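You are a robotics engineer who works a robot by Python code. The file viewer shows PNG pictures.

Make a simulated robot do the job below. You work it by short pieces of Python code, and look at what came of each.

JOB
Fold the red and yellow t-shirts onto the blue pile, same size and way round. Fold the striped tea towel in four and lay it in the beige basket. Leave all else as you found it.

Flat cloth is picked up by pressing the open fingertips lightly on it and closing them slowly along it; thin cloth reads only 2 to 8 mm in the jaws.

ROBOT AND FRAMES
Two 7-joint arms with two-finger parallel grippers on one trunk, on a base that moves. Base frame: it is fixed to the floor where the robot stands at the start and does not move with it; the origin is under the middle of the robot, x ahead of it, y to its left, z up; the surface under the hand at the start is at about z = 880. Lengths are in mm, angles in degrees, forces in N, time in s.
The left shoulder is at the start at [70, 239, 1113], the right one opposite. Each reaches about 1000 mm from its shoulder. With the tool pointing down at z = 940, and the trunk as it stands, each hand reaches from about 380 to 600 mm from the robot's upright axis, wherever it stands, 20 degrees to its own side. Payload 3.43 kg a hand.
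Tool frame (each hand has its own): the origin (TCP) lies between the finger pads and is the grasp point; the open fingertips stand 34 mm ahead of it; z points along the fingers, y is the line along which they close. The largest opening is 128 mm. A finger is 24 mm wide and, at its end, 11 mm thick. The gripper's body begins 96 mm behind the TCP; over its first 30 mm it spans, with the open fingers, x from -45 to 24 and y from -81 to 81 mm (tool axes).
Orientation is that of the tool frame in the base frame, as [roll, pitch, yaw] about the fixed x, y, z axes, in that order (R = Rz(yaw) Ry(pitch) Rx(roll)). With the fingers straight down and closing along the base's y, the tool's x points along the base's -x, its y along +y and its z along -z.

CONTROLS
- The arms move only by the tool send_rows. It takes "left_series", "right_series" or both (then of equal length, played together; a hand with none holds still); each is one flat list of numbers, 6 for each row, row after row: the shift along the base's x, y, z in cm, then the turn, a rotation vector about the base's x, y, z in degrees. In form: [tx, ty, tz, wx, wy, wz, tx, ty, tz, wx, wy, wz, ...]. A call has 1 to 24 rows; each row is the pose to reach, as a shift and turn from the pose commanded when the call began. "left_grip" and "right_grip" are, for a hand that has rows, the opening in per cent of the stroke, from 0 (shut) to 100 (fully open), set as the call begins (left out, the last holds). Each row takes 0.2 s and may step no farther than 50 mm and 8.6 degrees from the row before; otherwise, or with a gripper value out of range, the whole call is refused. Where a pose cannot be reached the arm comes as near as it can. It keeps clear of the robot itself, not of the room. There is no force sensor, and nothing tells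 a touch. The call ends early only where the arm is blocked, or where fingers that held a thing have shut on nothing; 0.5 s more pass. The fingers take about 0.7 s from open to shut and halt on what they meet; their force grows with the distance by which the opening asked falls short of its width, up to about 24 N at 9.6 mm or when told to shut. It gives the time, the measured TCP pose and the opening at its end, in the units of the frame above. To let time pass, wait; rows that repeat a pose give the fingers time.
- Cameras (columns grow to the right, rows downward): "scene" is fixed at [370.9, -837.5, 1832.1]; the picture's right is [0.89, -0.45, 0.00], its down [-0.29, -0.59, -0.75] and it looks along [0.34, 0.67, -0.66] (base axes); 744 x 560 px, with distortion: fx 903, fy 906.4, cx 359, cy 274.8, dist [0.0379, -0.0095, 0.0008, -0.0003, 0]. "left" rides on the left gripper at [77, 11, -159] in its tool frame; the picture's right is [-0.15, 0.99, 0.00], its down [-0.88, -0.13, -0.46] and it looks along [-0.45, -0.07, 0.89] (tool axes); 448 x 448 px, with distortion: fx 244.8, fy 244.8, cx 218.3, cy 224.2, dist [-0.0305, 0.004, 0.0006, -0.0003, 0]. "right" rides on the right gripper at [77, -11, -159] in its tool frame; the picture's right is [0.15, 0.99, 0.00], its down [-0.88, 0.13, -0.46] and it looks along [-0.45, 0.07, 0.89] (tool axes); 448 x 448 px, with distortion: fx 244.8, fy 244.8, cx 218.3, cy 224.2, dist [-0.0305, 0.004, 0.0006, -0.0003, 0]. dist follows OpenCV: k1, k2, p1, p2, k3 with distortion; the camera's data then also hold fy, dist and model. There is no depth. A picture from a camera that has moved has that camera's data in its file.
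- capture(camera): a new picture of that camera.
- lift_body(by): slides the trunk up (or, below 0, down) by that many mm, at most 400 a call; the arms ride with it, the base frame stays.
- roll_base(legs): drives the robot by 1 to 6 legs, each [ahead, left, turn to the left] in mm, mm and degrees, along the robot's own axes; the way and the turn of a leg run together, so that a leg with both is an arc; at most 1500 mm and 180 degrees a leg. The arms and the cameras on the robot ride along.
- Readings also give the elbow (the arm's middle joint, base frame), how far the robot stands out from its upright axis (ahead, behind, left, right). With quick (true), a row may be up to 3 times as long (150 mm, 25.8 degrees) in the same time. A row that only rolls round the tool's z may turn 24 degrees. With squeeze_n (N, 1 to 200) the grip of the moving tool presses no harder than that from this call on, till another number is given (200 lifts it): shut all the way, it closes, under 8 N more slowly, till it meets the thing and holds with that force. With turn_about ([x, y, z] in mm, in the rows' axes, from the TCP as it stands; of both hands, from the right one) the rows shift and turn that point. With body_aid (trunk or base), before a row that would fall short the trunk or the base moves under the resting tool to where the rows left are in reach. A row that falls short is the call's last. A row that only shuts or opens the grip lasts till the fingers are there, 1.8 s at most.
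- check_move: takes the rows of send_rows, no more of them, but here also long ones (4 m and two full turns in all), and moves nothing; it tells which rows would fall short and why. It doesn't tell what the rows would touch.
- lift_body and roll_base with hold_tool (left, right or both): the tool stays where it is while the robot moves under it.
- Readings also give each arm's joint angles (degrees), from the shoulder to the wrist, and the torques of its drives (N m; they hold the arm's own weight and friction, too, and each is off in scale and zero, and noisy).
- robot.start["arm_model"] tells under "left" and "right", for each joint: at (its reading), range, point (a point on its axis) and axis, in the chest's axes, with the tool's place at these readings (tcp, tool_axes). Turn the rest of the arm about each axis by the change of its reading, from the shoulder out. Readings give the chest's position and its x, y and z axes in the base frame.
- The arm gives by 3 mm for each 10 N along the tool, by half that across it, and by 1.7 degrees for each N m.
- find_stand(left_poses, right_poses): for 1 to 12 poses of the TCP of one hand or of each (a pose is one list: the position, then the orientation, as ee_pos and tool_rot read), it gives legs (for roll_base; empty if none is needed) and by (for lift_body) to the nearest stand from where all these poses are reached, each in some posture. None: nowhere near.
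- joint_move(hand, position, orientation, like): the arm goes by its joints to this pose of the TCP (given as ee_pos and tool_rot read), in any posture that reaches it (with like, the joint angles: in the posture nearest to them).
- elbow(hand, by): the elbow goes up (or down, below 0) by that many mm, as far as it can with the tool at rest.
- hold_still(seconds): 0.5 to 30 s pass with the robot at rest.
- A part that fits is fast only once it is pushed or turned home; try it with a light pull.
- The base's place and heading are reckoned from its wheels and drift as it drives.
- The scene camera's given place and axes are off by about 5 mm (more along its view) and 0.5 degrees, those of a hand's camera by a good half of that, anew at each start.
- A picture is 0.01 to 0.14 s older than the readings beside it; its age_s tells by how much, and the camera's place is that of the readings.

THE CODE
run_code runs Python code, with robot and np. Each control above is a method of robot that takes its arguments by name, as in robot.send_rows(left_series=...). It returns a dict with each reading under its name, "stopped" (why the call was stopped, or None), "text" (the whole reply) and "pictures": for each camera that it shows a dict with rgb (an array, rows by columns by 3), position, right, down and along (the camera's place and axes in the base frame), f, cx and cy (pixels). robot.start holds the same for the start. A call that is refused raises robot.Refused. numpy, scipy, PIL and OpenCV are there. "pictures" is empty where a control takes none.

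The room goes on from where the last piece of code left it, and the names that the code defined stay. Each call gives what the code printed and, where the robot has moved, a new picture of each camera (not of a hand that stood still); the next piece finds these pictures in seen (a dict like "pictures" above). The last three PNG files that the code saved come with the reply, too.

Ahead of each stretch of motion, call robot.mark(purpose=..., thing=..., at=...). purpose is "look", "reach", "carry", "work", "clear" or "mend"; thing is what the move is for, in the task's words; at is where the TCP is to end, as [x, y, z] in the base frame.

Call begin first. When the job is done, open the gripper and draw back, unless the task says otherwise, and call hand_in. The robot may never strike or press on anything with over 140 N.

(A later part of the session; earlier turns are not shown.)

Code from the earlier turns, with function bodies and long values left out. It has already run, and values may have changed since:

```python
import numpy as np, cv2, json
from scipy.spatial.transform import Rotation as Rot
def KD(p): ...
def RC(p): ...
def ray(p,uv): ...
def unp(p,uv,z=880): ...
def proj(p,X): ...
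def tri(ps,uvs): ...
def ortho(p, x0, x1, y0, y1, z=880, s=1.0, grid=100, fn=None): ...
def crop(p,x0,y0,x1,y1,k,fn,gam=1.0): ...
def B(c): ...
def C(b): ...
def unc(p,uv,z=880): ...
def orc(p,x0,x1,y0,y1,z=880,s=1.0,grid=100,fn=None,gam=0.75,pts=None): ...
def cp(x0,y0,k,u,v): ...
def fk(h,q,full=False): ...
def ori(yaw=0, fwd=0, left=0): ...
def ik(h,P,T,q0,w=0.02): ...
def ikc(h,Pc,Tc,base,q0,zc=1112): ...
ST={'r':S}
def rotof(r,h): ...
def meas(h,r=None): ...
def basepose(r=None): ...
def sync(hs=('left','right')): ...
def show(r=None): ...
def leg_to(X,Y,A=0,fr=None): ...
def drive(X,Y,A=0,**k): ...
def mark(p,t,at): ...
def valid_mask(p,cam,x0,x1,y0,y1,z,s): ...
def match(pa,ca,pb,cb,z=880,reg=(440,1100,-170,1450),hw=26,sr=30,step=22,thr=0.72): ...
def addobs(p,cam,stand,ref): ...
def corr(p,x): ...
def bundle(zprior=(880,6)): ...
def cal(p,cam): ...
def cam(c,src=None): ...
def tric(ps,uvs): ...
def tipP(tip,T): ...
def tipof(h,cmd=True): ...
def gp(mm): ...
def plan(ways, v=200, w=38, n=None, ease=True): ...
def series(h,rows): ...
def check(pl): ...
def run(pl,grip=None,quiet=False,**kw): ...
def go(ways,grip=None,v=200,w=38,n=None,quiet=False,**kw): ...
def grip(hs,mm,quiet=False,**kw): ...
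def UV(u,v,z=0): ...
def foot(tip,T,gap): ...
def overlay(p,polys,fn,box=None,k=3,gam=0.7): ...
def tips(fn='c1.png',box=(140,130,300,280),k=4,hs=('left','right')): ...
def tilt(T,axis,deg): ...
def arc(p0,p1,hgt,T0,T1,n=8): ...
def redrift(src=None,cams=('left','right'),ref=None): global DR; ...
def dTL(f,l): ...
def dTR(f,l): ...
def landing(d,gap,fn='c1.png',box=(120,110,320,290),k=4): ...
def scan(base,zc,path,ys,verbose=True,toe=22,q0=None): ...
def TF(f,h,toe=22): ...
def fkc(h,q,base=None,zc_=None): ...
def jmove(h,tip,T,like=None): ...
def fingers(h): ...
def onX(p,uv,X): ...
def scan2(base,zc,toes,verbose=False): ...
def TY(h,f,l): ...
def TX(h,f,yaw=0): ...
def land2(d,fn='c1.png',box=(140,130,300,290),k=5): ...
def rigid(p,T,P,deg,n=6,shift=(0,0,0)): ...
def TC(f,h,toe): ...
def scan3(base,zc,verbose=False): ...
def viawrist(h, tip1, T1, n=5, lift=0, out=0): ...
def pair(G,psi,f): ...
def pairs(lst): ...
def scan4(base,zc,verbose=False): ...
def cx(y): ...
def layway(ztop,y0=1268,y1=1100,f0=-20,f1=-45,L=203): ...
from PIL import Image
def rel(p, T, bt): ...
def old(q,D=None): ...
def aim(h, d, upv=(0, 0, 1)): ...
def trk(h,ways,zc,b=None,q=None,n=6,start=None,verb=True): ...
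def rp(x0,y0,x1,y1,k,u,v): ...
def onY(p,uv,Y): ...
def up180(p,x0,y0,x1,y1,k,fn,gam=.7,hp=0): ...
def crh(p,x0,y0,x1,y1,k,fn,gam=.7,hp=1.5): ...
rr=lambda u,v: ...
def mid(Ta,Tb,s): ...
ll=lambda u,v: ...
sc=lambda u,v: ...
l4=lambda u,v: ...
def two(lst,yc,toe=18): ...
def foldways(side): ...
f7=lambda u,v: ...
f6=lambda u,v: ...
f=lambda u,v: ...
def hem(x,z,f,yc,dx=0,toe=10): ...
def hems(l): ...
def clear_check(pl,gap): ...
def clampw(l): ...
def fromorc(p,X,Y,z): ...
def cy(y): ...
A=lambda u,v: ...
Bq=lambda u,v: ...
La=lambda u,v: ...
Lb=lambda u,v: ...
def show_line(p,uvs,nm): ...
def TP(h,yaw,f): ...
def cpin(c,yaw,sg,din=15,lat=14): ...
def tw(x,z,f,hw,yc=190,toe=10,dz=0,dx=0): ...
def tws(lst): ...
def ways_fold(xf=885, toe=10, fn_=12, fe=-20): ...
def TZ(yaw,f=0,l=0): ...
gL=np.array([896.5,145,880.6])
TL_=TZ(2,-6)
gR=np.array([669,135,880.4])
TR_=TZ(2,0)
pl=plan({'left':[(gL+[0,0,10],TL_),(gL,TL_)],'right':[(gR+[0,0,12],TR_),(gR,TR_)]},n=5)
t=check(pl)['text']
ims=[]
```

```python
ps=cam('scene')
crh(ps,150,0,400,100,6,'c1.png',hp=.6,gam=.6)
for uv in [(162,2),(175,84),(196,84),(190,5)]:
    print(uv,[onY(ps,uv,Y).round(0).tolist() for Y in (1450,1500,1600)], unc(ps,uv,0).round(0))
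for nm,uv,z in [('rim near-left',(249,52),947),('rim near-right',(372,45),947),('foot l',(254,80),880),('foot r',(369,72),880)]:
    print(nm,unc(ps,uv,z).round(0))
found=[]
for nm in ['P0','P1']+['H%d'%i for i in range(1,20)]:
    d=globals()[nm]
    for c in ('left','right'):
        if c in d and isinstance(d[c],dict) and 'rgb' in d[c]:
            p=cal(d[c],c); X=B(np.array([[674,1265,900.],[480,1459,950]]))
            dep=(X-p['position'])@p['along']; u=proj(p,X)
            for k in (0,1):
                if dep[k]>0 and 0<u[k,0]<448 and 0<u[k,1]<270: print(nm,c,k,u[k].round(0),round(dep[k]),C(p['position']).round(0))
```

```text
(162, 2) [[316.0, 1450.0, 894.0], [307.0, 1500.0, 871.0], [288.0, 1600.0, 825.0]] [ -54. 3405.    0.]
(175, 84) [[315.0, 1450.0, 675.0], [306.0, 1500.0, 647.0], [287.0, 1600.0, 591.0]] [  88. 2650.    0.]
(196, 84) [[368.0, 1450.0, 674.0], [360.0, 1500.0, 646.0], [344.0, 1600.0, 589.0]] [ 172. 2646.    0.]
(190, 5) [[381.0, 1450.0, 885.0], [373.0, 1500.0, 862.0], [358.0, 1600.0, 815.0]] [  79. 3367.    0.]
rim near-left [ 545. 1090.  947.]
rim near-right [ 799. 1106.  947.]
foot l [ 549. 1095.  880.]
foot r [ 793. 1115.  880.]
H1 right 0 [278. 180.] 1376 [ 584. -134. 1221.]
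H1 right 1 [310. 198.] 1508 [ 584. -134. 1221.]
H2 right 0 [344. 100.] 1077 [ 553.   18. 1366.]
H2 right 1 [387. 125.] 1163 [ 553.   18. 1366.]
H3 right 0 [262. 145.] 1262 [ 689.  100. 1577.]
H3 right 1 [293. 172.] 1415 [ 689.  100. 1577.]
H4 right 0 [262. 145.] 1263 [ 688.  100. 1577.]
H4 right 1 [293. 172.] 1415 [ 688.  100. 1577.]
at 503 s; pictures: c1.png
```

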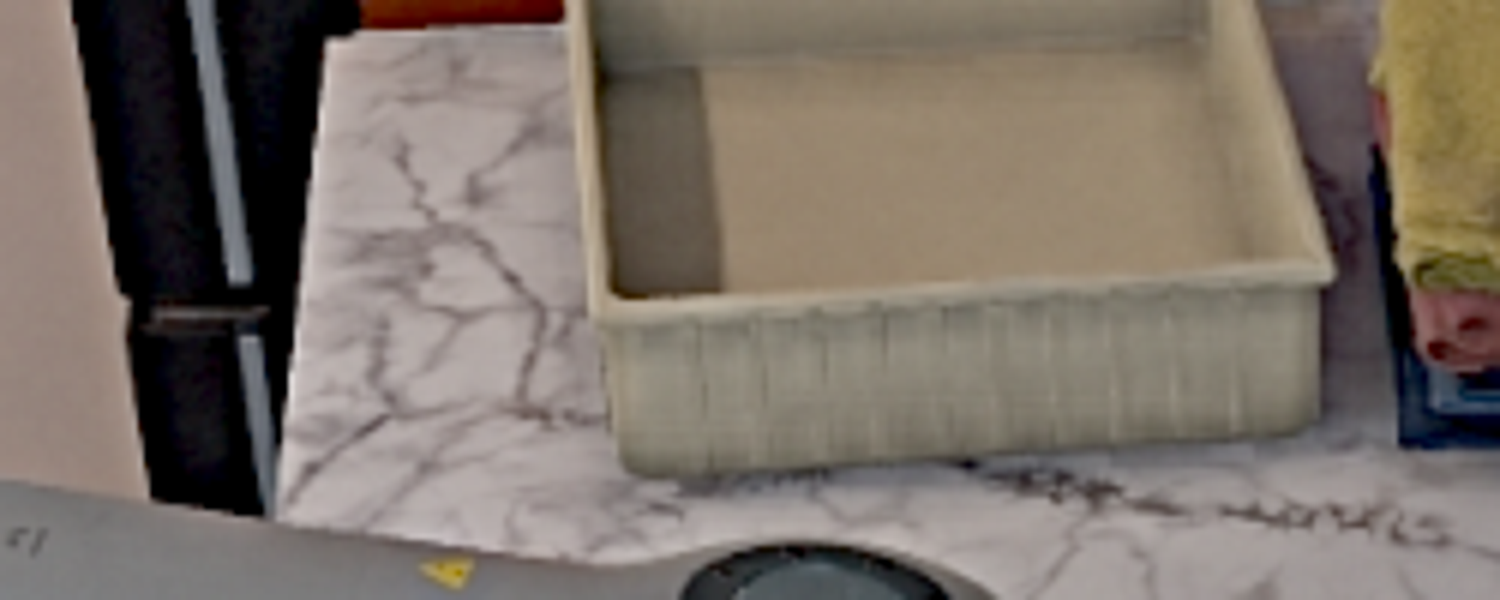

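```python
a=np.hstack([np.array(Image.fromarray(globals()[n]['right']['rgb'][20:280,190:448]).resize((774,780),Image.BICUBIC)) for n in ('H2','H3')])
Image.fromarray((255*(a/255.)**.7).astype(np.uint8)).save('c1.png')
f=lambda u,v: cp(150,0,6,u,v)
for nm,uv,z in [('floor far-left corner',f(606,75),884),('floor far-right',f(1205,40),884),('floor right near',f(1262,255),884),('floor left near',f(612,285),884),('counter corner',f(328,37),880),('counter end',f(560,22),880),('rim in l',f(612,292),947),('rim in r',f(1310,258),947),('rim out l',f(592,312),947),('rim out r',f(1336,270),947),('rim l far',f(580,0),947),('rim r far',f(1245,0),947)]:
    print(nm,unc(ps,uv,z).round(0))
```

```text
floor far-left corner [ 528. 1406.  884.]
floor far-right [ 764. 1424.  884.]
floor right near [ 779. 1243.  884.]
floor left near [ 538. 1233.  884.]
counter corner [ 414. 1454.  880.]
counter end [ 506. 1463.  880.]
rim in l [ 549. 1106.  947.]
rim in r [ 791. 1117.  947.]
rim out l [ 543. 1092.  947.]
rim out r [ 800. 1108.  947.]
rim l far [ 527. 1336.  947.]
rim r far [ 777. 1322.  947.]
at 503 s; pictures: c1.png
```

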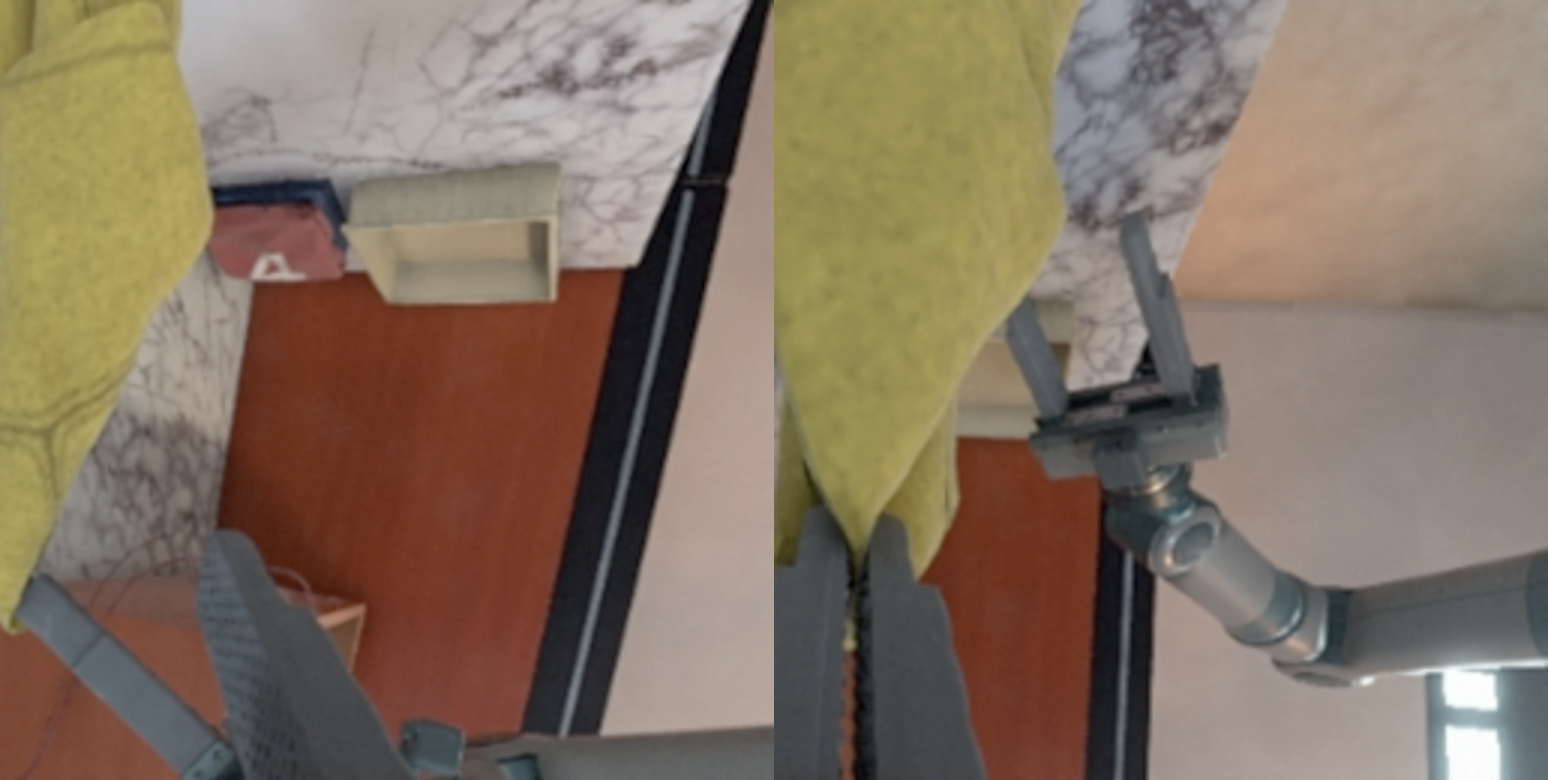

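```python
HW=113.0
def tp(G,psi,f,tl=10,tr=-2):
    # ridge along Y when psi=0; both cameras toward -Y
    Rz_=Rot.from_euler('z',psi,degrees=True).as_matrix()
    return {h:(np.array(G,float)+Rz_@np.array([0,s*HW,0.]),Rz_@tilt(tilt(ori(90),[1,0,0],t),[0,1,0],-f)) for h,s,t in (('left',1,tl),('right',-1,tr))}
def tps(lst):
    ps=[tp(*a) for a in lst]; return {h:[p[h] for p in ps] for h in ('left','right')}
lay=[((745,1268,1135),4,22),((745,1268,1045),4,18),((690,1264,985),4,24),((598,1257,900),4,25),((560,1255,1010),4,22)]
def rel_(p,T,b0,bt):
    Rm=Rot.from_euler('z',b0[2]-bt[2],degrees=True).as_matrix()
    return (Rm@(np.array(p,float)-[bt[0],bt[1],0])+[b0[0],b0[1],0],Rm@T)
b0=basepose()
def lift_ways(bt):
    end=tp(*lay[0]); G1=rel_(np.array(lay[0][0],float),np.eye(3),b0,bt)[0]; ps1=4-bt[2]+b0[2]
    G0=np.array([782,140,0.]); lst=[((782,140,1000),-87.5,0,0,0),((778,146,1075),-84,0,2,0)]
    for s in (.33,.66,1):
        lst.append((tuple(np.r_[(G0+(G1-G0)*s)[:2],1075+60*min(1,s*1.5)]),-84+(ps1+84)*s,22*s,2+8*s,-2*s))
    return lst
for bt in [(120,960,0),(100,900,15),(60,860,25),(20,840,35),(-20,900,20),(40,800,45)]:
    out=[]
    wl_=tps(lift_ways(bt)); wb=tps(lay)
    for h in ('left','right'):
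        q,e1=trk(h,wl_[h],1250,verb=False,n=4); q0=q.copy(); st=wb[h][0]; mx=-1e9; e2=0; els=[]
        for wp in wb[h][1:]:
            q,e=trk(h,[wp],1250,b=np.array(bt,float),q=q,start=st,verb=False,n=4); st=wp; e2=max(e2,e); els.append(fkc(h,q,np.array(bt,float),1250)[2][3])
        els=np.array(els); out.append((h,round(e1,1),round(e2,1),q0.round(0).tolist(),els[np.argmax(els[:,1])].round(0).tolist()))
    print(bt,lift_ways(bt)[-1]); [print('   ',o) for o in out]
```

```text
(120, 960, 0) ((np.float64(772.7410419389156), np.float64(500.8400110953446), np.float64(1135.0)), np.float64(4.700000000000003), 22, 10, -2)
    ('left', np.float64(0.0), np.float64(44.0), [98.0, 62.0, -79.0, 112.0, 76.0, -100.0, 143.0], [312.0, 1611.0, 1216.0])
    ('right', np.float64(0.0), np.float64(0.0), [116.0, -11.0, -104.0, 75.0, 98.0, -77.0, -9.0], [582.0, 879.0, 1332.0])
(100, 900, 15) ((np.float64(867.4613055977894), np.float64(382.51079766945463), np.float64(1135.0)), np.float64(-10.299999999999997), 22, 10, -2)
    ('left', np.float64(0.0), np.float64(0.0), [97.0, 43.0, -81.0, 93.0, 74.0, -93.0, 129.0], [227.0, 1562.0, 1238.0])
    ('right', np.float64(0.0), np.float64(0.0), [116.0, -1.0, -109.0, 76.0, 98.0, -79.0, -4.0], [603.0, 886.0, 1330.0])
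(60, 860, 25) ((np.float64(943.7596249645536), np.float64(275.192572940658), np.float64(1135.0)), np.float64(-20.299999999999997), 22, 10, -2)
    ('left', np.float64(0.0), np.float64(0.0), [98.0, 24.0, -83.0, 69.0, 75.0, -86.0, 115.0], [179.0, 1508.0, 1240.0])
    ('right', np.float64(0.0), np.float64(0.0), [115.0, 6.0, -112.0, 72.0, 98.0, -80.0, -6.0], [594.0, 880.0, 1326.0])
(20, 840, 35) ((np.float64(991.6609346130987), np.float64(130.2410562823436), np.float64(1135.0)), np.float64(-30.299999999999997), 22, 10, -2)
    ('left', np.float64(0.0), np.float64(0.0), [99.0, -2.0, -85.0, 31.0, 79.0, -79.0, 94.0], [148.0, 1453.0, 1253.0])
    ('right', np.float64(0.0), np.float64(0.0), [115.0, 17.0, -116.0, 73.0, 97.0, -80.0, -7.0], [592.0, 878.0, 1325.0])
(-20, 900, 20) ((np.float64(995.1875466380259), np.float64(279.70261147490874), np.float64(1135.0)), np.float64(-15.299999999999997), 22, 10, -2)
    ('left', np.float64(0.0), np.float64(0.0), [98.0, 18.0, -85.0, 54.0, 75.0, -84.0, 112.0], [186.0, 1518.0, 1246.0])
    ('right', np.float64(0.0), np.float64(0.0), [111.0, 2.0, -112.0, 56.0, 98.0, -79.0, -22.0], [516.0, 860.0, 1344.0])
(40, 800, 45) ((np.float64(982.9722530012338), np.float64(27.78879486238523), np.float64(1135.0)), np.float64(-40.3), 22, 10, -2)
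    ('left', np.float64(29.3), np.float64(37.1), [100.0, -17.0, -89.0, 10.0, 88.0, -73.0, 79.0], [131.0, 1389.0, 1311.0])
    ('right', np.float64(0.0), np.float64(0.0), [118.0, 25.0, -119.0, 80.0, 96.0, -82.0, 0.0], [624.0, 894.0, 1328.0])
at 503 s; pictures: none, as the robot has not moved
```

```python
lay=[((745,1268,1125),4,42,14),((745,1268,1045),4,38,14),((690,1264,985),4,32,14),((598,1257,900),4,20,14),((575,1255,1000),4,16,14)]
def clr(pts):
    # min plan distance of shoulder-elbow-wrist line to region X>=310,Y>=1460
    d=1e9
    for a,b in zip(pts[:-1],pts[1:]):
        for s in np.linspace(0,1,12):
            p=a+(b-a)*s; d=min(d,np.hypot(max(0,310-p[0]),max(0,1460-p[1])))
    return d
res=[]
wb=tps(lay)
q0={'left':np.array([98,10,-85,55,77,-82,105.]),'right':np.array([115,12,-114,73,97,-80,-6.])}
for bx in (-40,10,50,90):
  for by in (720,770,820,870):
    for ba in (20,30,40,50):
        bt=np.array([bx,by,ba],float); E=0; cl=1e9; j4=200
        for h in ('left','right'):
            q,e,a=ikc(h,tipP(*wb[h][0]),wb[h][0][1],bt,q0[h],1250); E=max(E,e+5*a); st=wb[h][0]; j4=min(j4,q[3])
            if E>1: break
            for wp in wb[h][1:]:
                q,e=trk(h,[wp],1250,b=bt,q=q,start=st,verb=False,n=2); st=wp; E=max(E,e); j4=min(j4,q[3])
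                if h=='left':
                    P=fkc(h,q,bt,1250)[2]; cl=min(cl,clr([P[0],P[3],P[5]]))
        if E<1: res.append((round(cl),bx,by,ba,round(j4)))
res.sort(reverse=True); print(res[:16])
```

```text
[(156, 90, 720, 50, 45), (156, 50, 720, 50, 13), (156, 10, 720, 40, 27), (156, -40, 720, 30, 26), (148, 50, 720, 40, 49), (146, 50, 770, 50, 38), (140, 10, 720, 30, 50), (136, 90, 720, 40, 63), (136, 10, 820, 50, 25), (134, 10, 770, 40, 43), (131, 90, 770, 50, 55), (131, -40, 820, 40, 20), (130, -40, 770, 30, 41), (127, 50, 720, 30, 58), (119, 50, 770, 40, 58), (118, 90, 720, 30, 65)]
at 503 s; pictures: none, as the robot has not moved
```

```python
bt=(35,740,40)
lst=[((781,139,985),-87.5,0,0,0),((780,142,1060),-86,0,2,0),((795,152,1105),-66,12,6,-1),((841,173,1130),-35.3,30,11,-2)]
w=tps(lst)
for h in w:
    q,e=trk(h,w[h],1250,verb=False); print('worst',round(e,1),q.round(0))
pl=plan(w,v=[90,100,110,120],w=26); t=check(pl)['text']; print(len(pl['left']))
mark('work','striped tea towel',[841,173,1130])
if 'every row' in t: r=run(pl)
```

```text
worst 0.0 [ 94.  26. -79.  94.  69. -83. 124.]
worst 0.0 [ 126.   16. -118.  108.   94.  -82.   31.]
every row is in reach
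20
t 508.2 stopped None base [151.6 185.2   0.7] chest z 1250.5
  left [ 889.4  268.3 1159.1] zdir [ 0.51 -0.13 -0.85] ydir [-0.71  0.5  -0.5 ] gap 3.4 q [97, 27, -83, 95, 71, -81, 126] err [ 0.4 -1.3  0.2]
  right [ 762.7   90.8 1159.5] zdir [ 0.39 -0.32 -0.86] ydir [-0.7  0.5 -0.5] gap 3.2 q [126, 15, -118, 108, 94, -82, 32] err [ 0.2 -0.7  0.1]
at 508 s; pictures: scene, right, left
```

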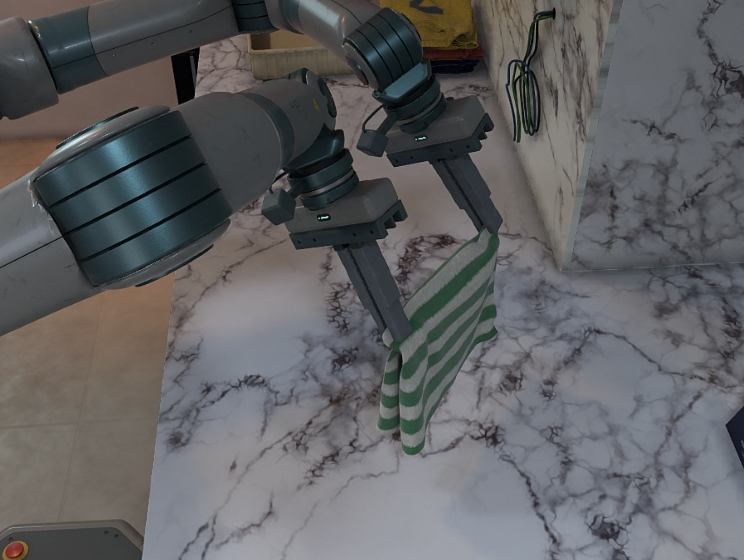

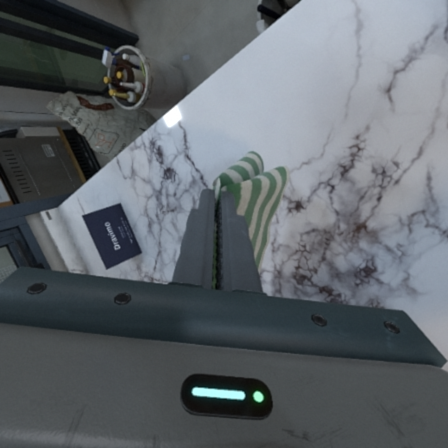

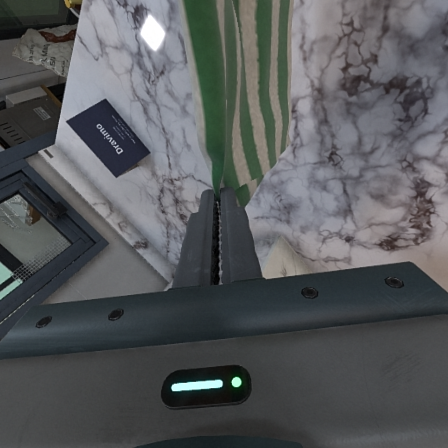

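```python
H20={k:seen[k] for k in seen}
crh(cam('scene'),360,210,520,470,4.5,'c1.png',hp=.6)
crh(cam('right'),195,135,305,275,7,'c2.png',hp=.6)
crh(cam('left'),165,0,315,225,5,'c3.png',hp=.6)
print(tric([cam('scene'),cam('right')],[(412,455),(254,151)]))
print(tric([cam('scene'),cam('right')],[(384,432),(283,167)]))
```

```text
(array([788.3,  37.7, 974.2]), [array([-1.3,  0.7]), array([-1. ,  0.8])])
(array([758. ,  72.9, 974.9]), [array([-0.9,  0.4]), array([-0.8,  0.5])])
at 508 s; pictures: c1.png, c2.png, c3.png
```

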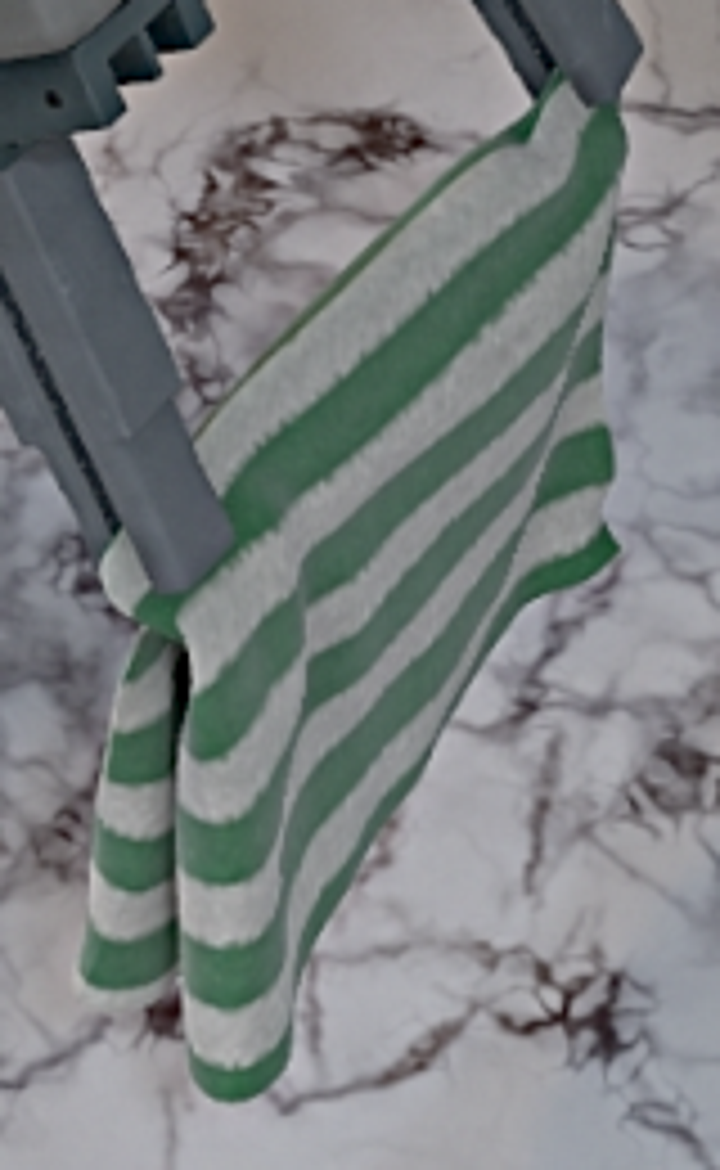

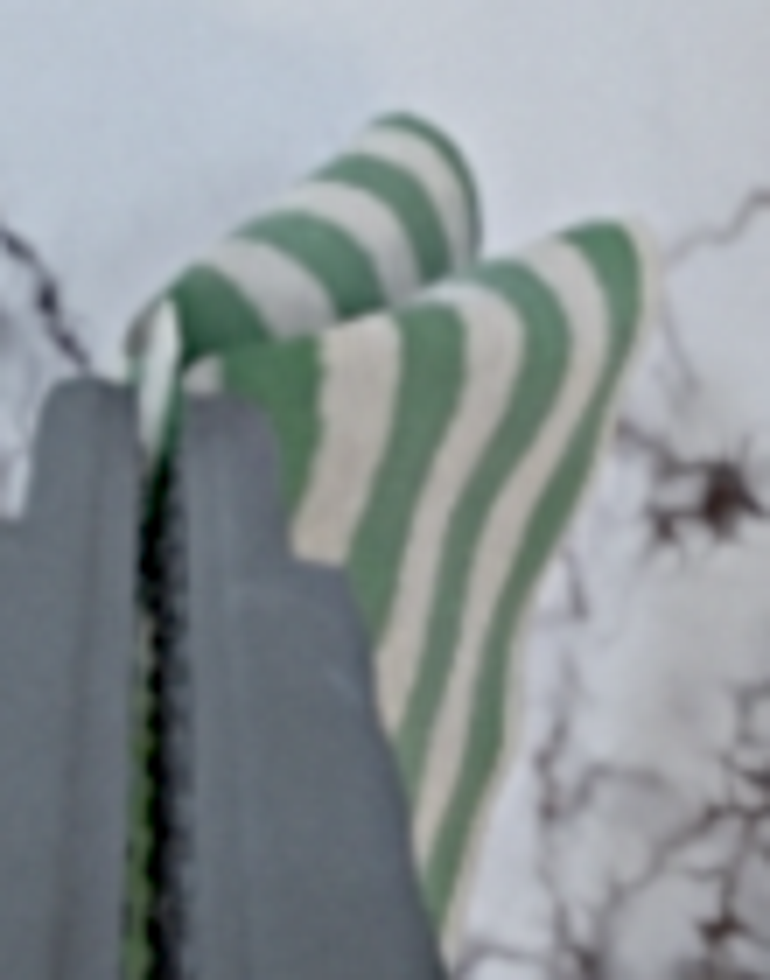

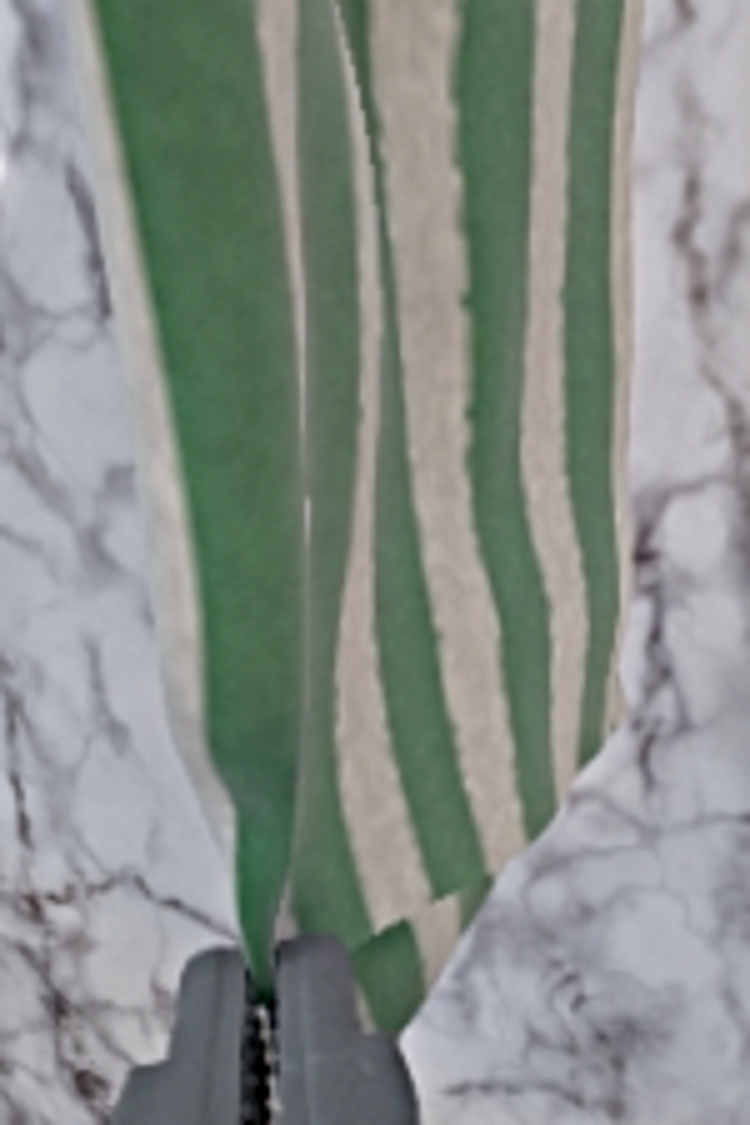

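```python
mark('carry','striped tea towel',[598,1260,900])
m1=(35,400,12)
legs=[leg_to(*m1),leg_to(*bt,fr=m1)]; print(np.round(legs))
r=robot.roll_base(legs=legs); ST['r']=r; sync(); show()
```

```text
[[-92. 227.  11.]
 [151. 309.  28.]]
t 512.8 stopped None base [ 33.6 732.5  40.8] chest z 1250.5
  left [ 541.8 1276.3 1159.4] zdir [ 0.47  0.23 -0.85] ydir [-0.86 -0.07 -0.5 ] gap 3.4 q [97, 27, -83, 95, 71, -81, 126] err [0. 0. 0.]
  right [ 560.  1059.1 1159.9] zdir [ 0.5   0.01 -0.86] ydir [-0.86 -0.08 -0.5 ] gap 3.2 q [126, 15, -118, 109, 94, -82, 32] err [0. 0. 0.]
at 513 s; pictures: scene, right, left
```

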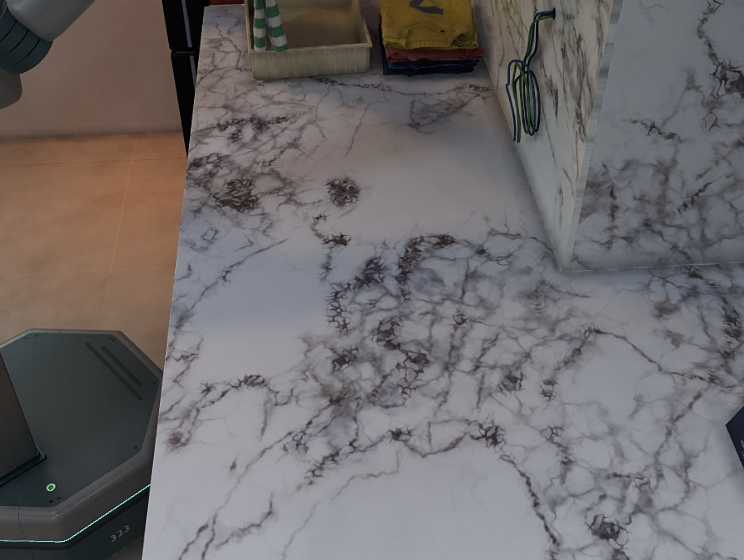

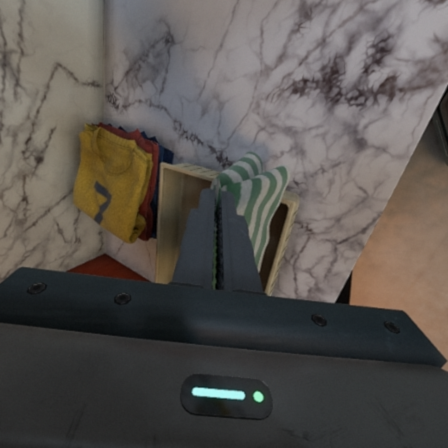

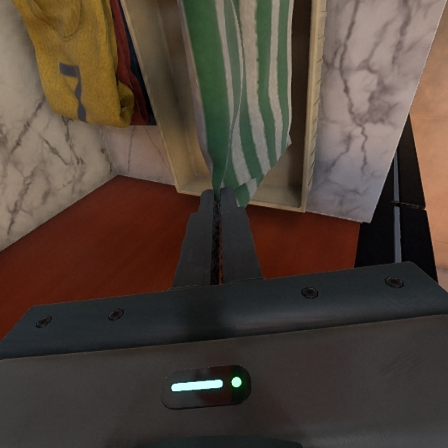

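```python
H21={k:seen[k] for k in seen}
ims=[orc(cam(c),480,1080,1020,1500,z=947,s=1.6,grid=50) for c in ('left','right')]
Image.fromarray(np.hstack(ims)).save('c1.png')
crh(cam('left'),0,0,180,150,6,'c2.png',hp=.7)
crh(cam('right'),60,110,190,255,7,'c3.png',hp=.7)
for c,uvs in (('left',[(178,191),(305,211)]),('right',[(161,163),(298,199)])):
    print(c,[unc(cam(c),uv,947).round(0) for uv in uvs])
print('counter end',unc(cam('left'),(117,175),880).round(0),unc(cam('left'),(371,222),880).round(0))
```

```text
left [array([ 766., 1436.,  947.]), array([ 512., 1413.,  947.])]
right [array([ 795., 1113.,  947.]), array([ 538., 1082.,  947.])]
counter end [1039. 1488.  880.] [ 408. 1454.  880.]
at 513 s; pictures: c1.png, c2.png, c3.png
```

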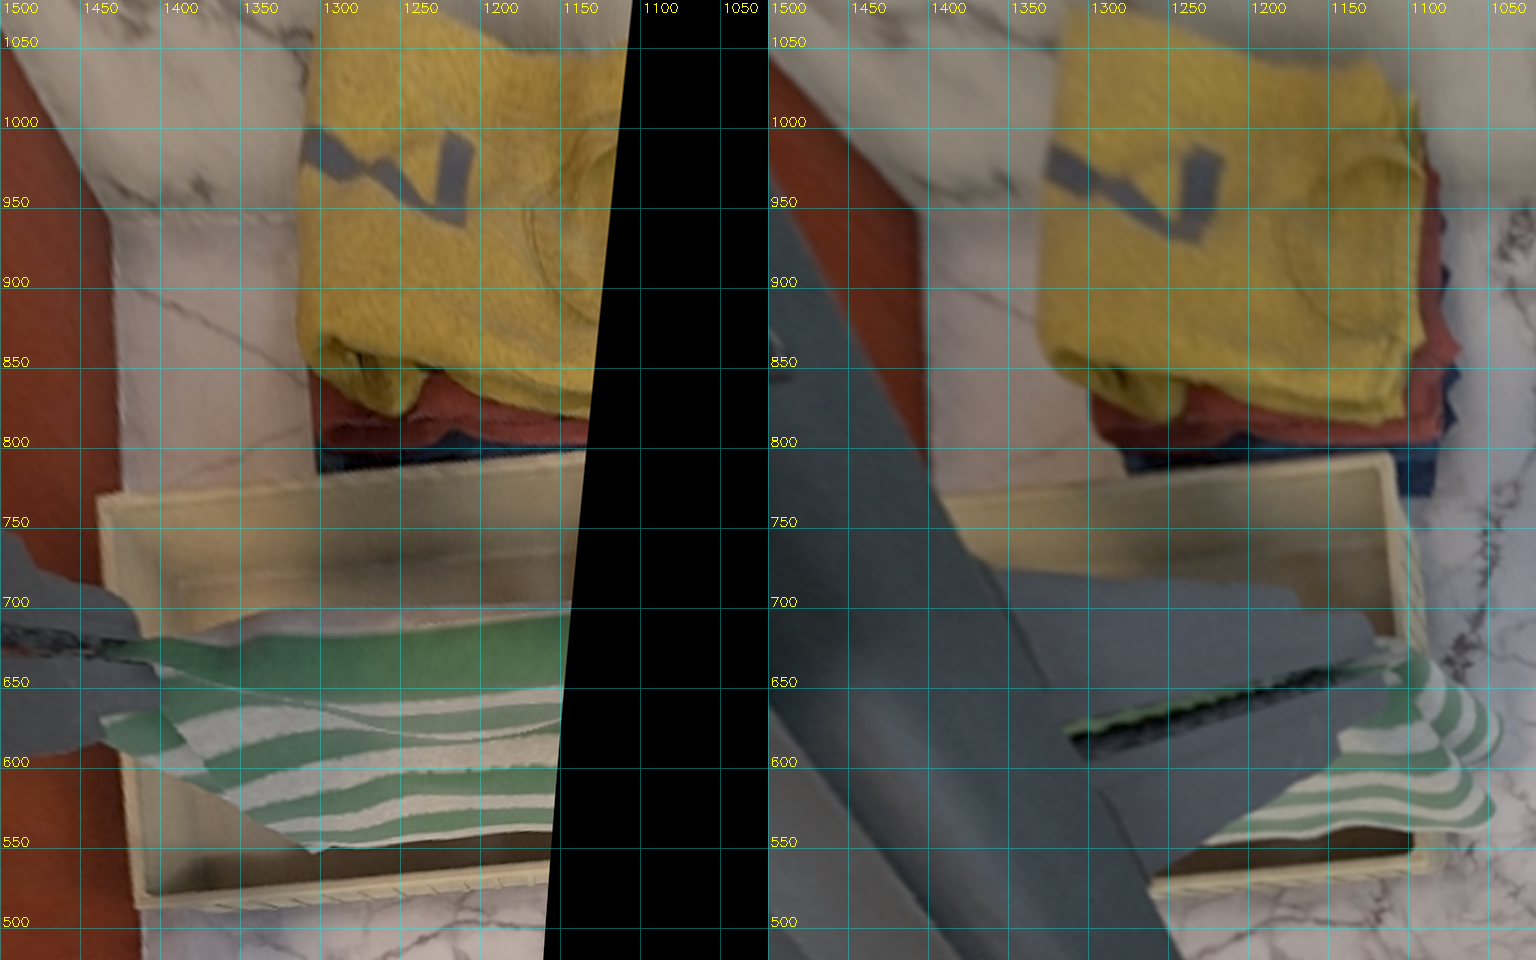

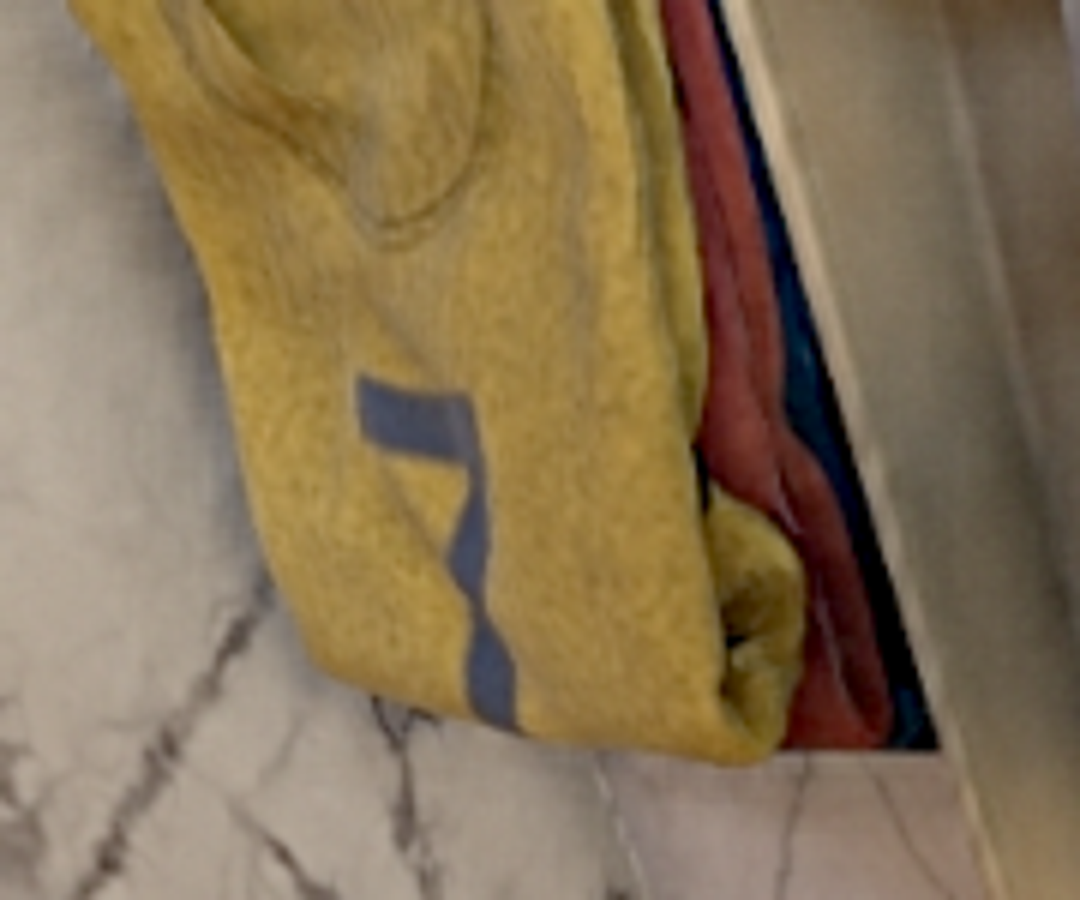

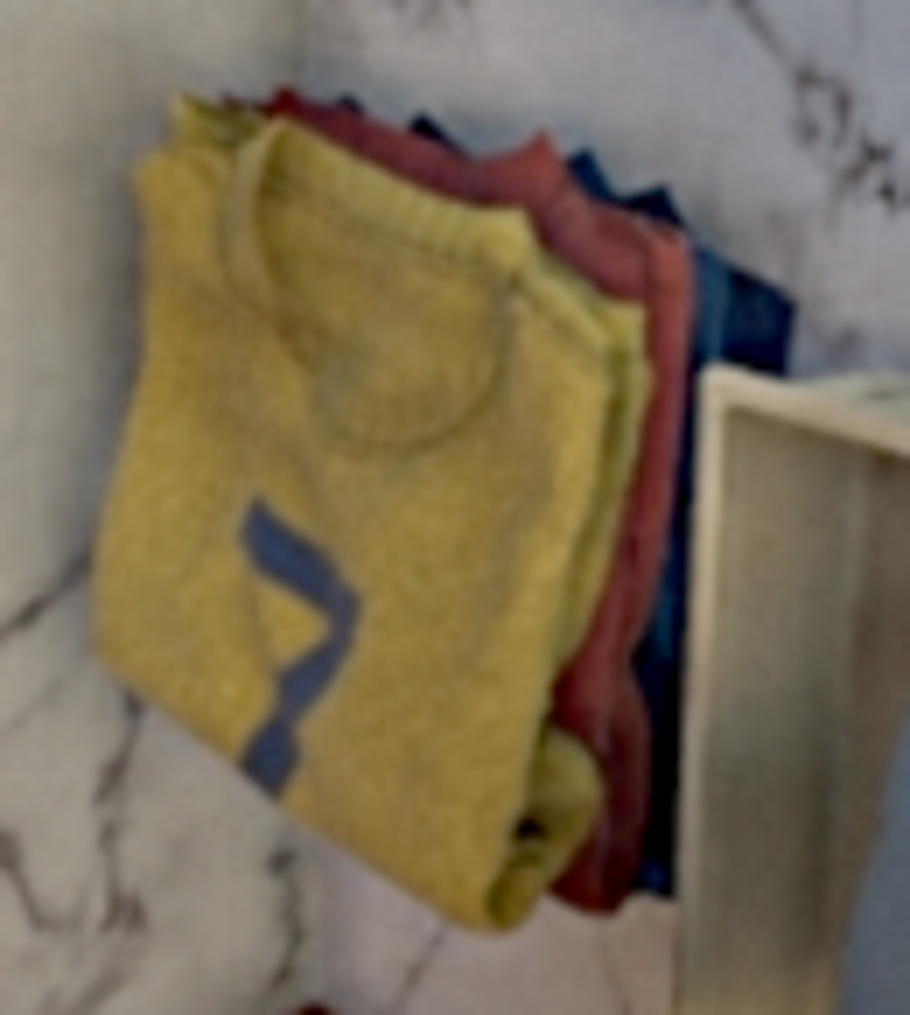

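```python
BC=np.array([653,1261.]); BA=4.8
def bk(n,z,f,u=0,tl=14,tr=-2):
    a=np.radians(BA); return ((BC[0]+n*np.cos(a)-u*np.sin(a),BC[1]+n*np.sin(a)+u*np.cos(a),z),BA,f,tl,tr)
w=tps([bk(0,1132,35,-30,13),bk(52,1120,39,0),bk(64,1072,40),bk(104,1048,41)])
w2=tps([bk(92,1037,39),bk(62,1021,35),bk(18,988,30),bk(-30,944,24),bk(-69,903,19)])
for h in w:
    q,e=trk(h,w[h]+w2[h],1250,verb=(h=='left')); print('worst',round(e,1),q.round(0))
pl=plan(w,v=[130,110,80,60],w=26); t=check(pl)['text']; print(len(pl['left']))
if 'every row' in t: r=run(pl); print(C(np.array(r['left_elbow'])))
```

```text
left [ 646. 1344. 1132.] [ 95.  19. -83.  73.  68. -71. 114.] 0.0 0.0 elbow [ 170. 1315. 1290.]
left [ 695. 1378. 1120.] [ 93.  14. -83.  59.  66. -63. 108.] 0.0 0.0 elbow [ 202. 1292. 1276.]
left [ 707. 1379. 1072.] [ 89.  13. -84.  58.  63. -59. 109.] 0.0 0.0 elbow [ 208. 1288. 1248.]
left [ 747. 1382. 1048.] [ 87.   6. -83.  43.  65. -53. 102.] 0.0 0.0 elbow [ 248. 1250. 1234.]
left [ 735. 1381. 1037.] [ 87.   7. -84.  46.  65. -55. 103.] 0.0 0.0 elbow [ 242. 1256. 1232.]
left [ 705. 1379. 1021.] [ 87.  10. -85.  52.  65. -59. 105.] 0.0 0.0 elbow [ 224. 1273. 1229.]
left [ 661. 1375.  988.] [ 85.  15. -87.  60.  64. -64. 108.] 0.0 0.0 elbow [ 198. 1295. 1220.]
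left [ 614. 1371.  944.] [ 84.  18. -89.  67.  65. -67. 110.] 0.0 0.0 elbow [ 176. 1310. 1206.]
left [ 575. 1368.  903.] [ 82.  21. -91.  70.  65. -70. 111.] 0.0 0.0 elbow [ 160. 1318. 1191.]
worst 0.0 [ 82.  21. -91.  70.  65. -70. 111.]
worst 0.0 [ 101.    7. -123.   84.   87.  -69.   24.]
every row is in reach
14
t 516.9 stopped None base [ 33.6 732.5  40.8] chest z 1251.3
  left [ 727.  1372.3 1072. ] zdir [ 0.62  0.3  -0.73] ydir [-0.75 -0.06 -0.66] gap 3.4 q [87, 7, -83, 47, 63, -54, 105] err [ 0.7  0.  -0.9]
  right [ 743.8 1156.6 1072.9] zdir [ 0.65  0.02 -0.76] ydir [-0.76 -0.07 -0.65] gap 3.2 q [109, 10, -124, 76, 75, -75, 16] err [-0.   0.2 -0.7]
[ 240.87781182 1258.45138157 1236.        ]
at 517 s; pictures: scene, right, left
```

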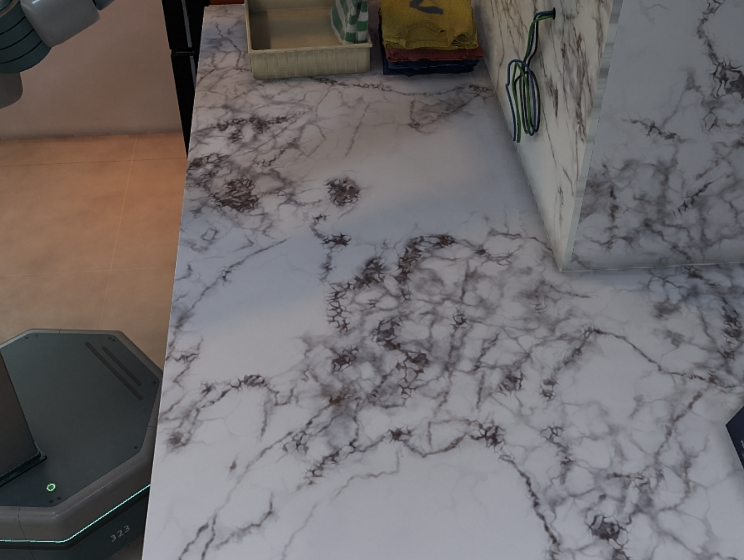

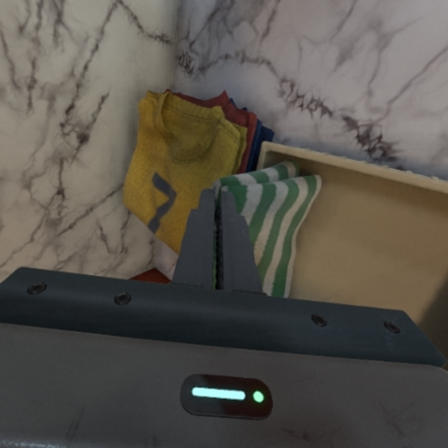

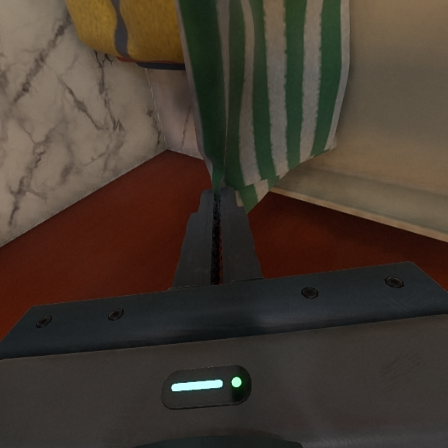

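```python
H22={k:seen[k] for k in seen}
def bnu(p):
    a=np.radians(BA); d=np.ravel(p)[:2]-BC; return np.array([d[0]*np.cos(a)+d[1]*np.sin(a),-d[0]*np.sin(a)+d[1]*np.cos(a)]).round(0)
crh(cam('right'),205,125,385,305,6,'c1.png',hp=.6)
crh(cam('left'),200,0,448,250,4,'c2.png',hp=.6,gam=.55)
for c,uv in [('right',(320,177)),('right',(294,163)),('right',(297,235)),('right',(290,295)),('left',(336,147)),('left',(348,75)),('left',(350,5))]:
    print(c,uv,[bnu(unc(cam(c),uv,z)) for z in (885,893)])
```

```text
right (320, 177) [array([  74., -130.]), array([  72., -131.])]
right (294, 163) [array([ 112., -138.]), array([ 108., -139.])]
right (297, 235) [array([ 79., -45.]), array([ 77., -49.])]
right (290, 295) [array([61., 50.]), array([59., 44.])]
left (336, 147) [array([ 66., 130.]), array([ 64., 126.])]
left (348, 75) [array([66., 56.]), array([64., 54.])]
left (350, 5) [array([73.,  3.]), array([71.,  3.])]
at 517 s; pictures: c1.png, c2.png
```

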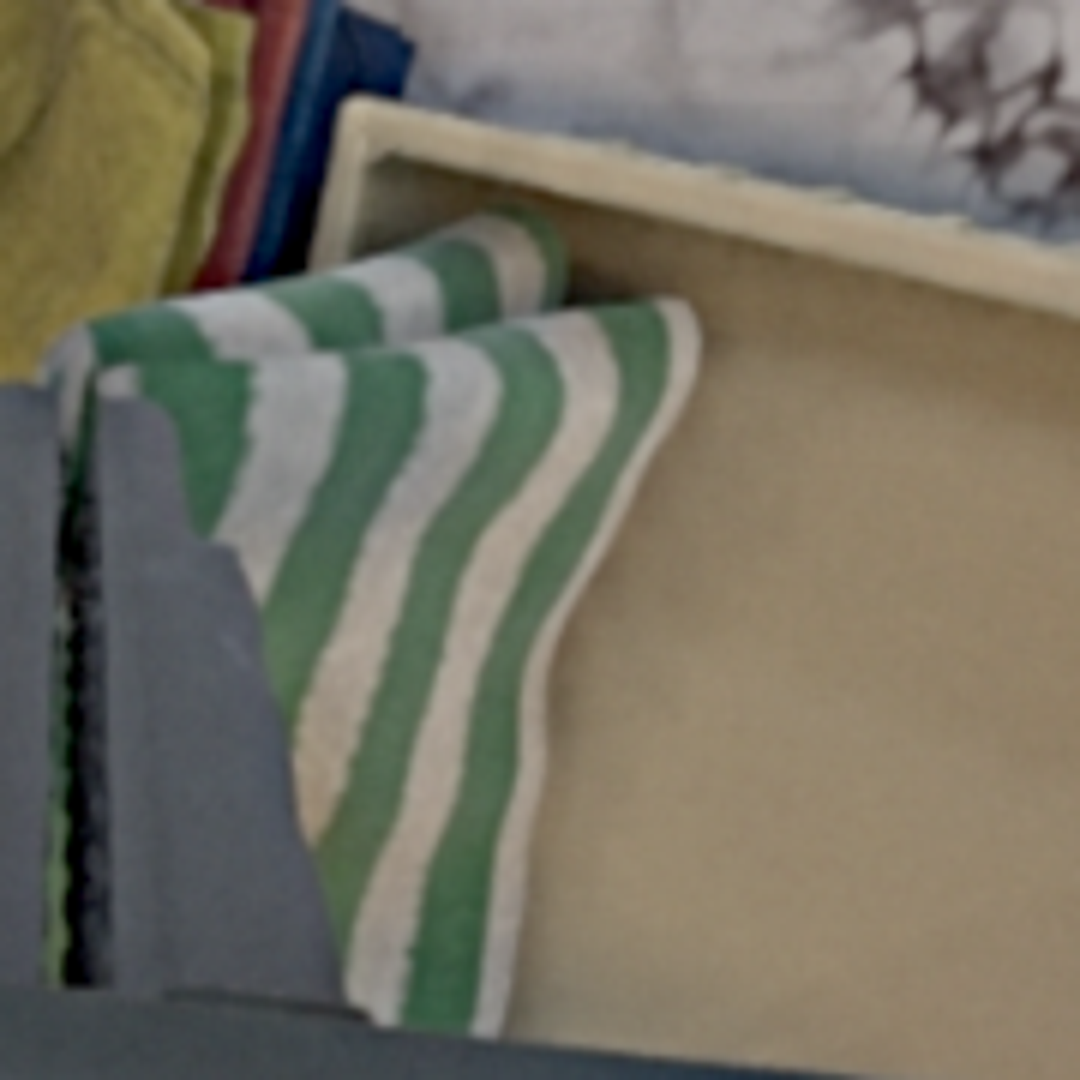

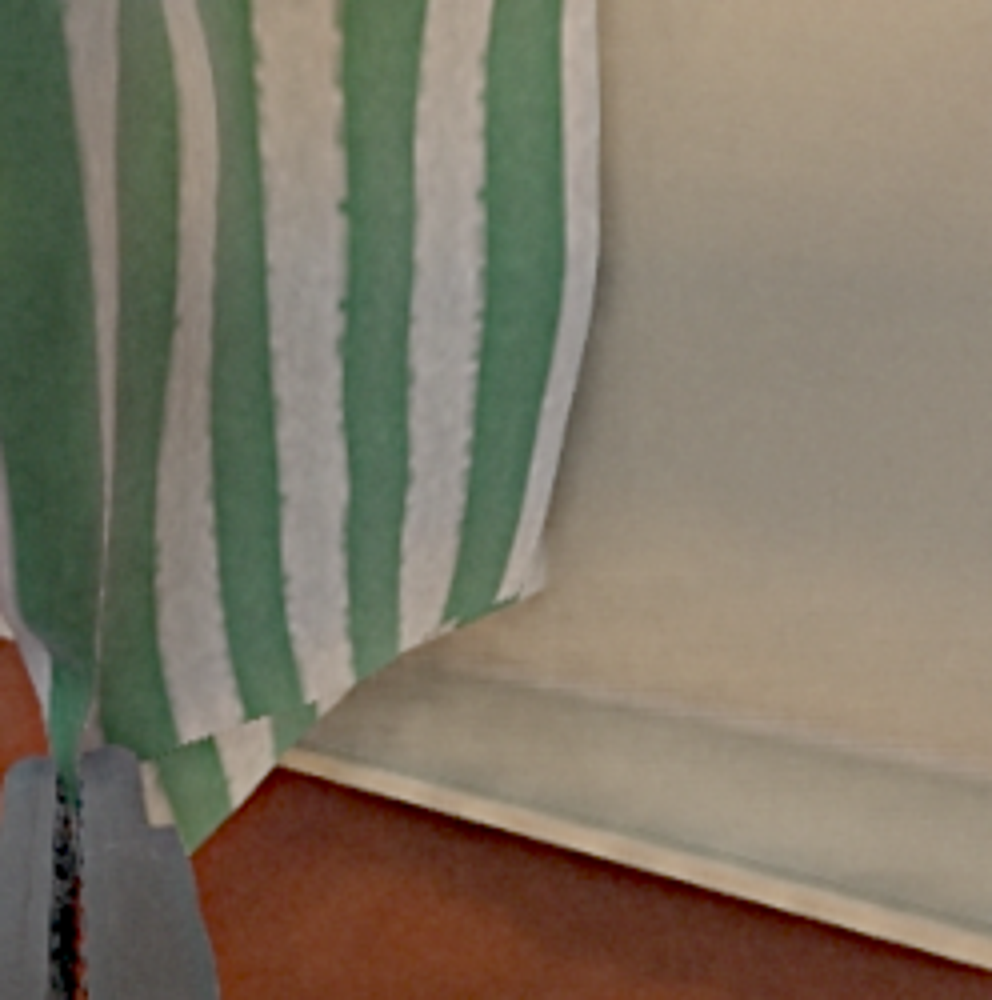

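```python
w=tps([bk(84,1040,38),bk(54,1033,34),bk(24,1008,30),bk(-10,974,25)])
pl=plan(w,v=70,w=20); t=check(pl)['text']; print(len(pl['left']))
if 'every row' in t: r=run(pl); print(C(np.array(r['left_elbow'])))
```

```text
every row is in reach
10
t 519.8 stopped None base [ 33.6 732.5  40.8] chest z 1254.0
  left [ 620.3 1363.8 1003.8] zdir [ 0.39  0.28 -0.88] ydir [-0.9  -0.08 -0.42] gap 3.4 q [85, 17, -87, 66, 65, -69, 110] err [-0.1  0.4 -0.1]
  right [ 638.1 1148.  1004.6] zdir [ 0.42  0.   -0.91] ydir [-0.9  -0.07 -0.42] gap 3.2 q [105, 11, -119, 84, 84, -75, 21] err [ 0.   0.4 -0.2]
[ 185.17038439 1306.17645391 1221.        ]
at 520 s; pictures: scene, right, left
```

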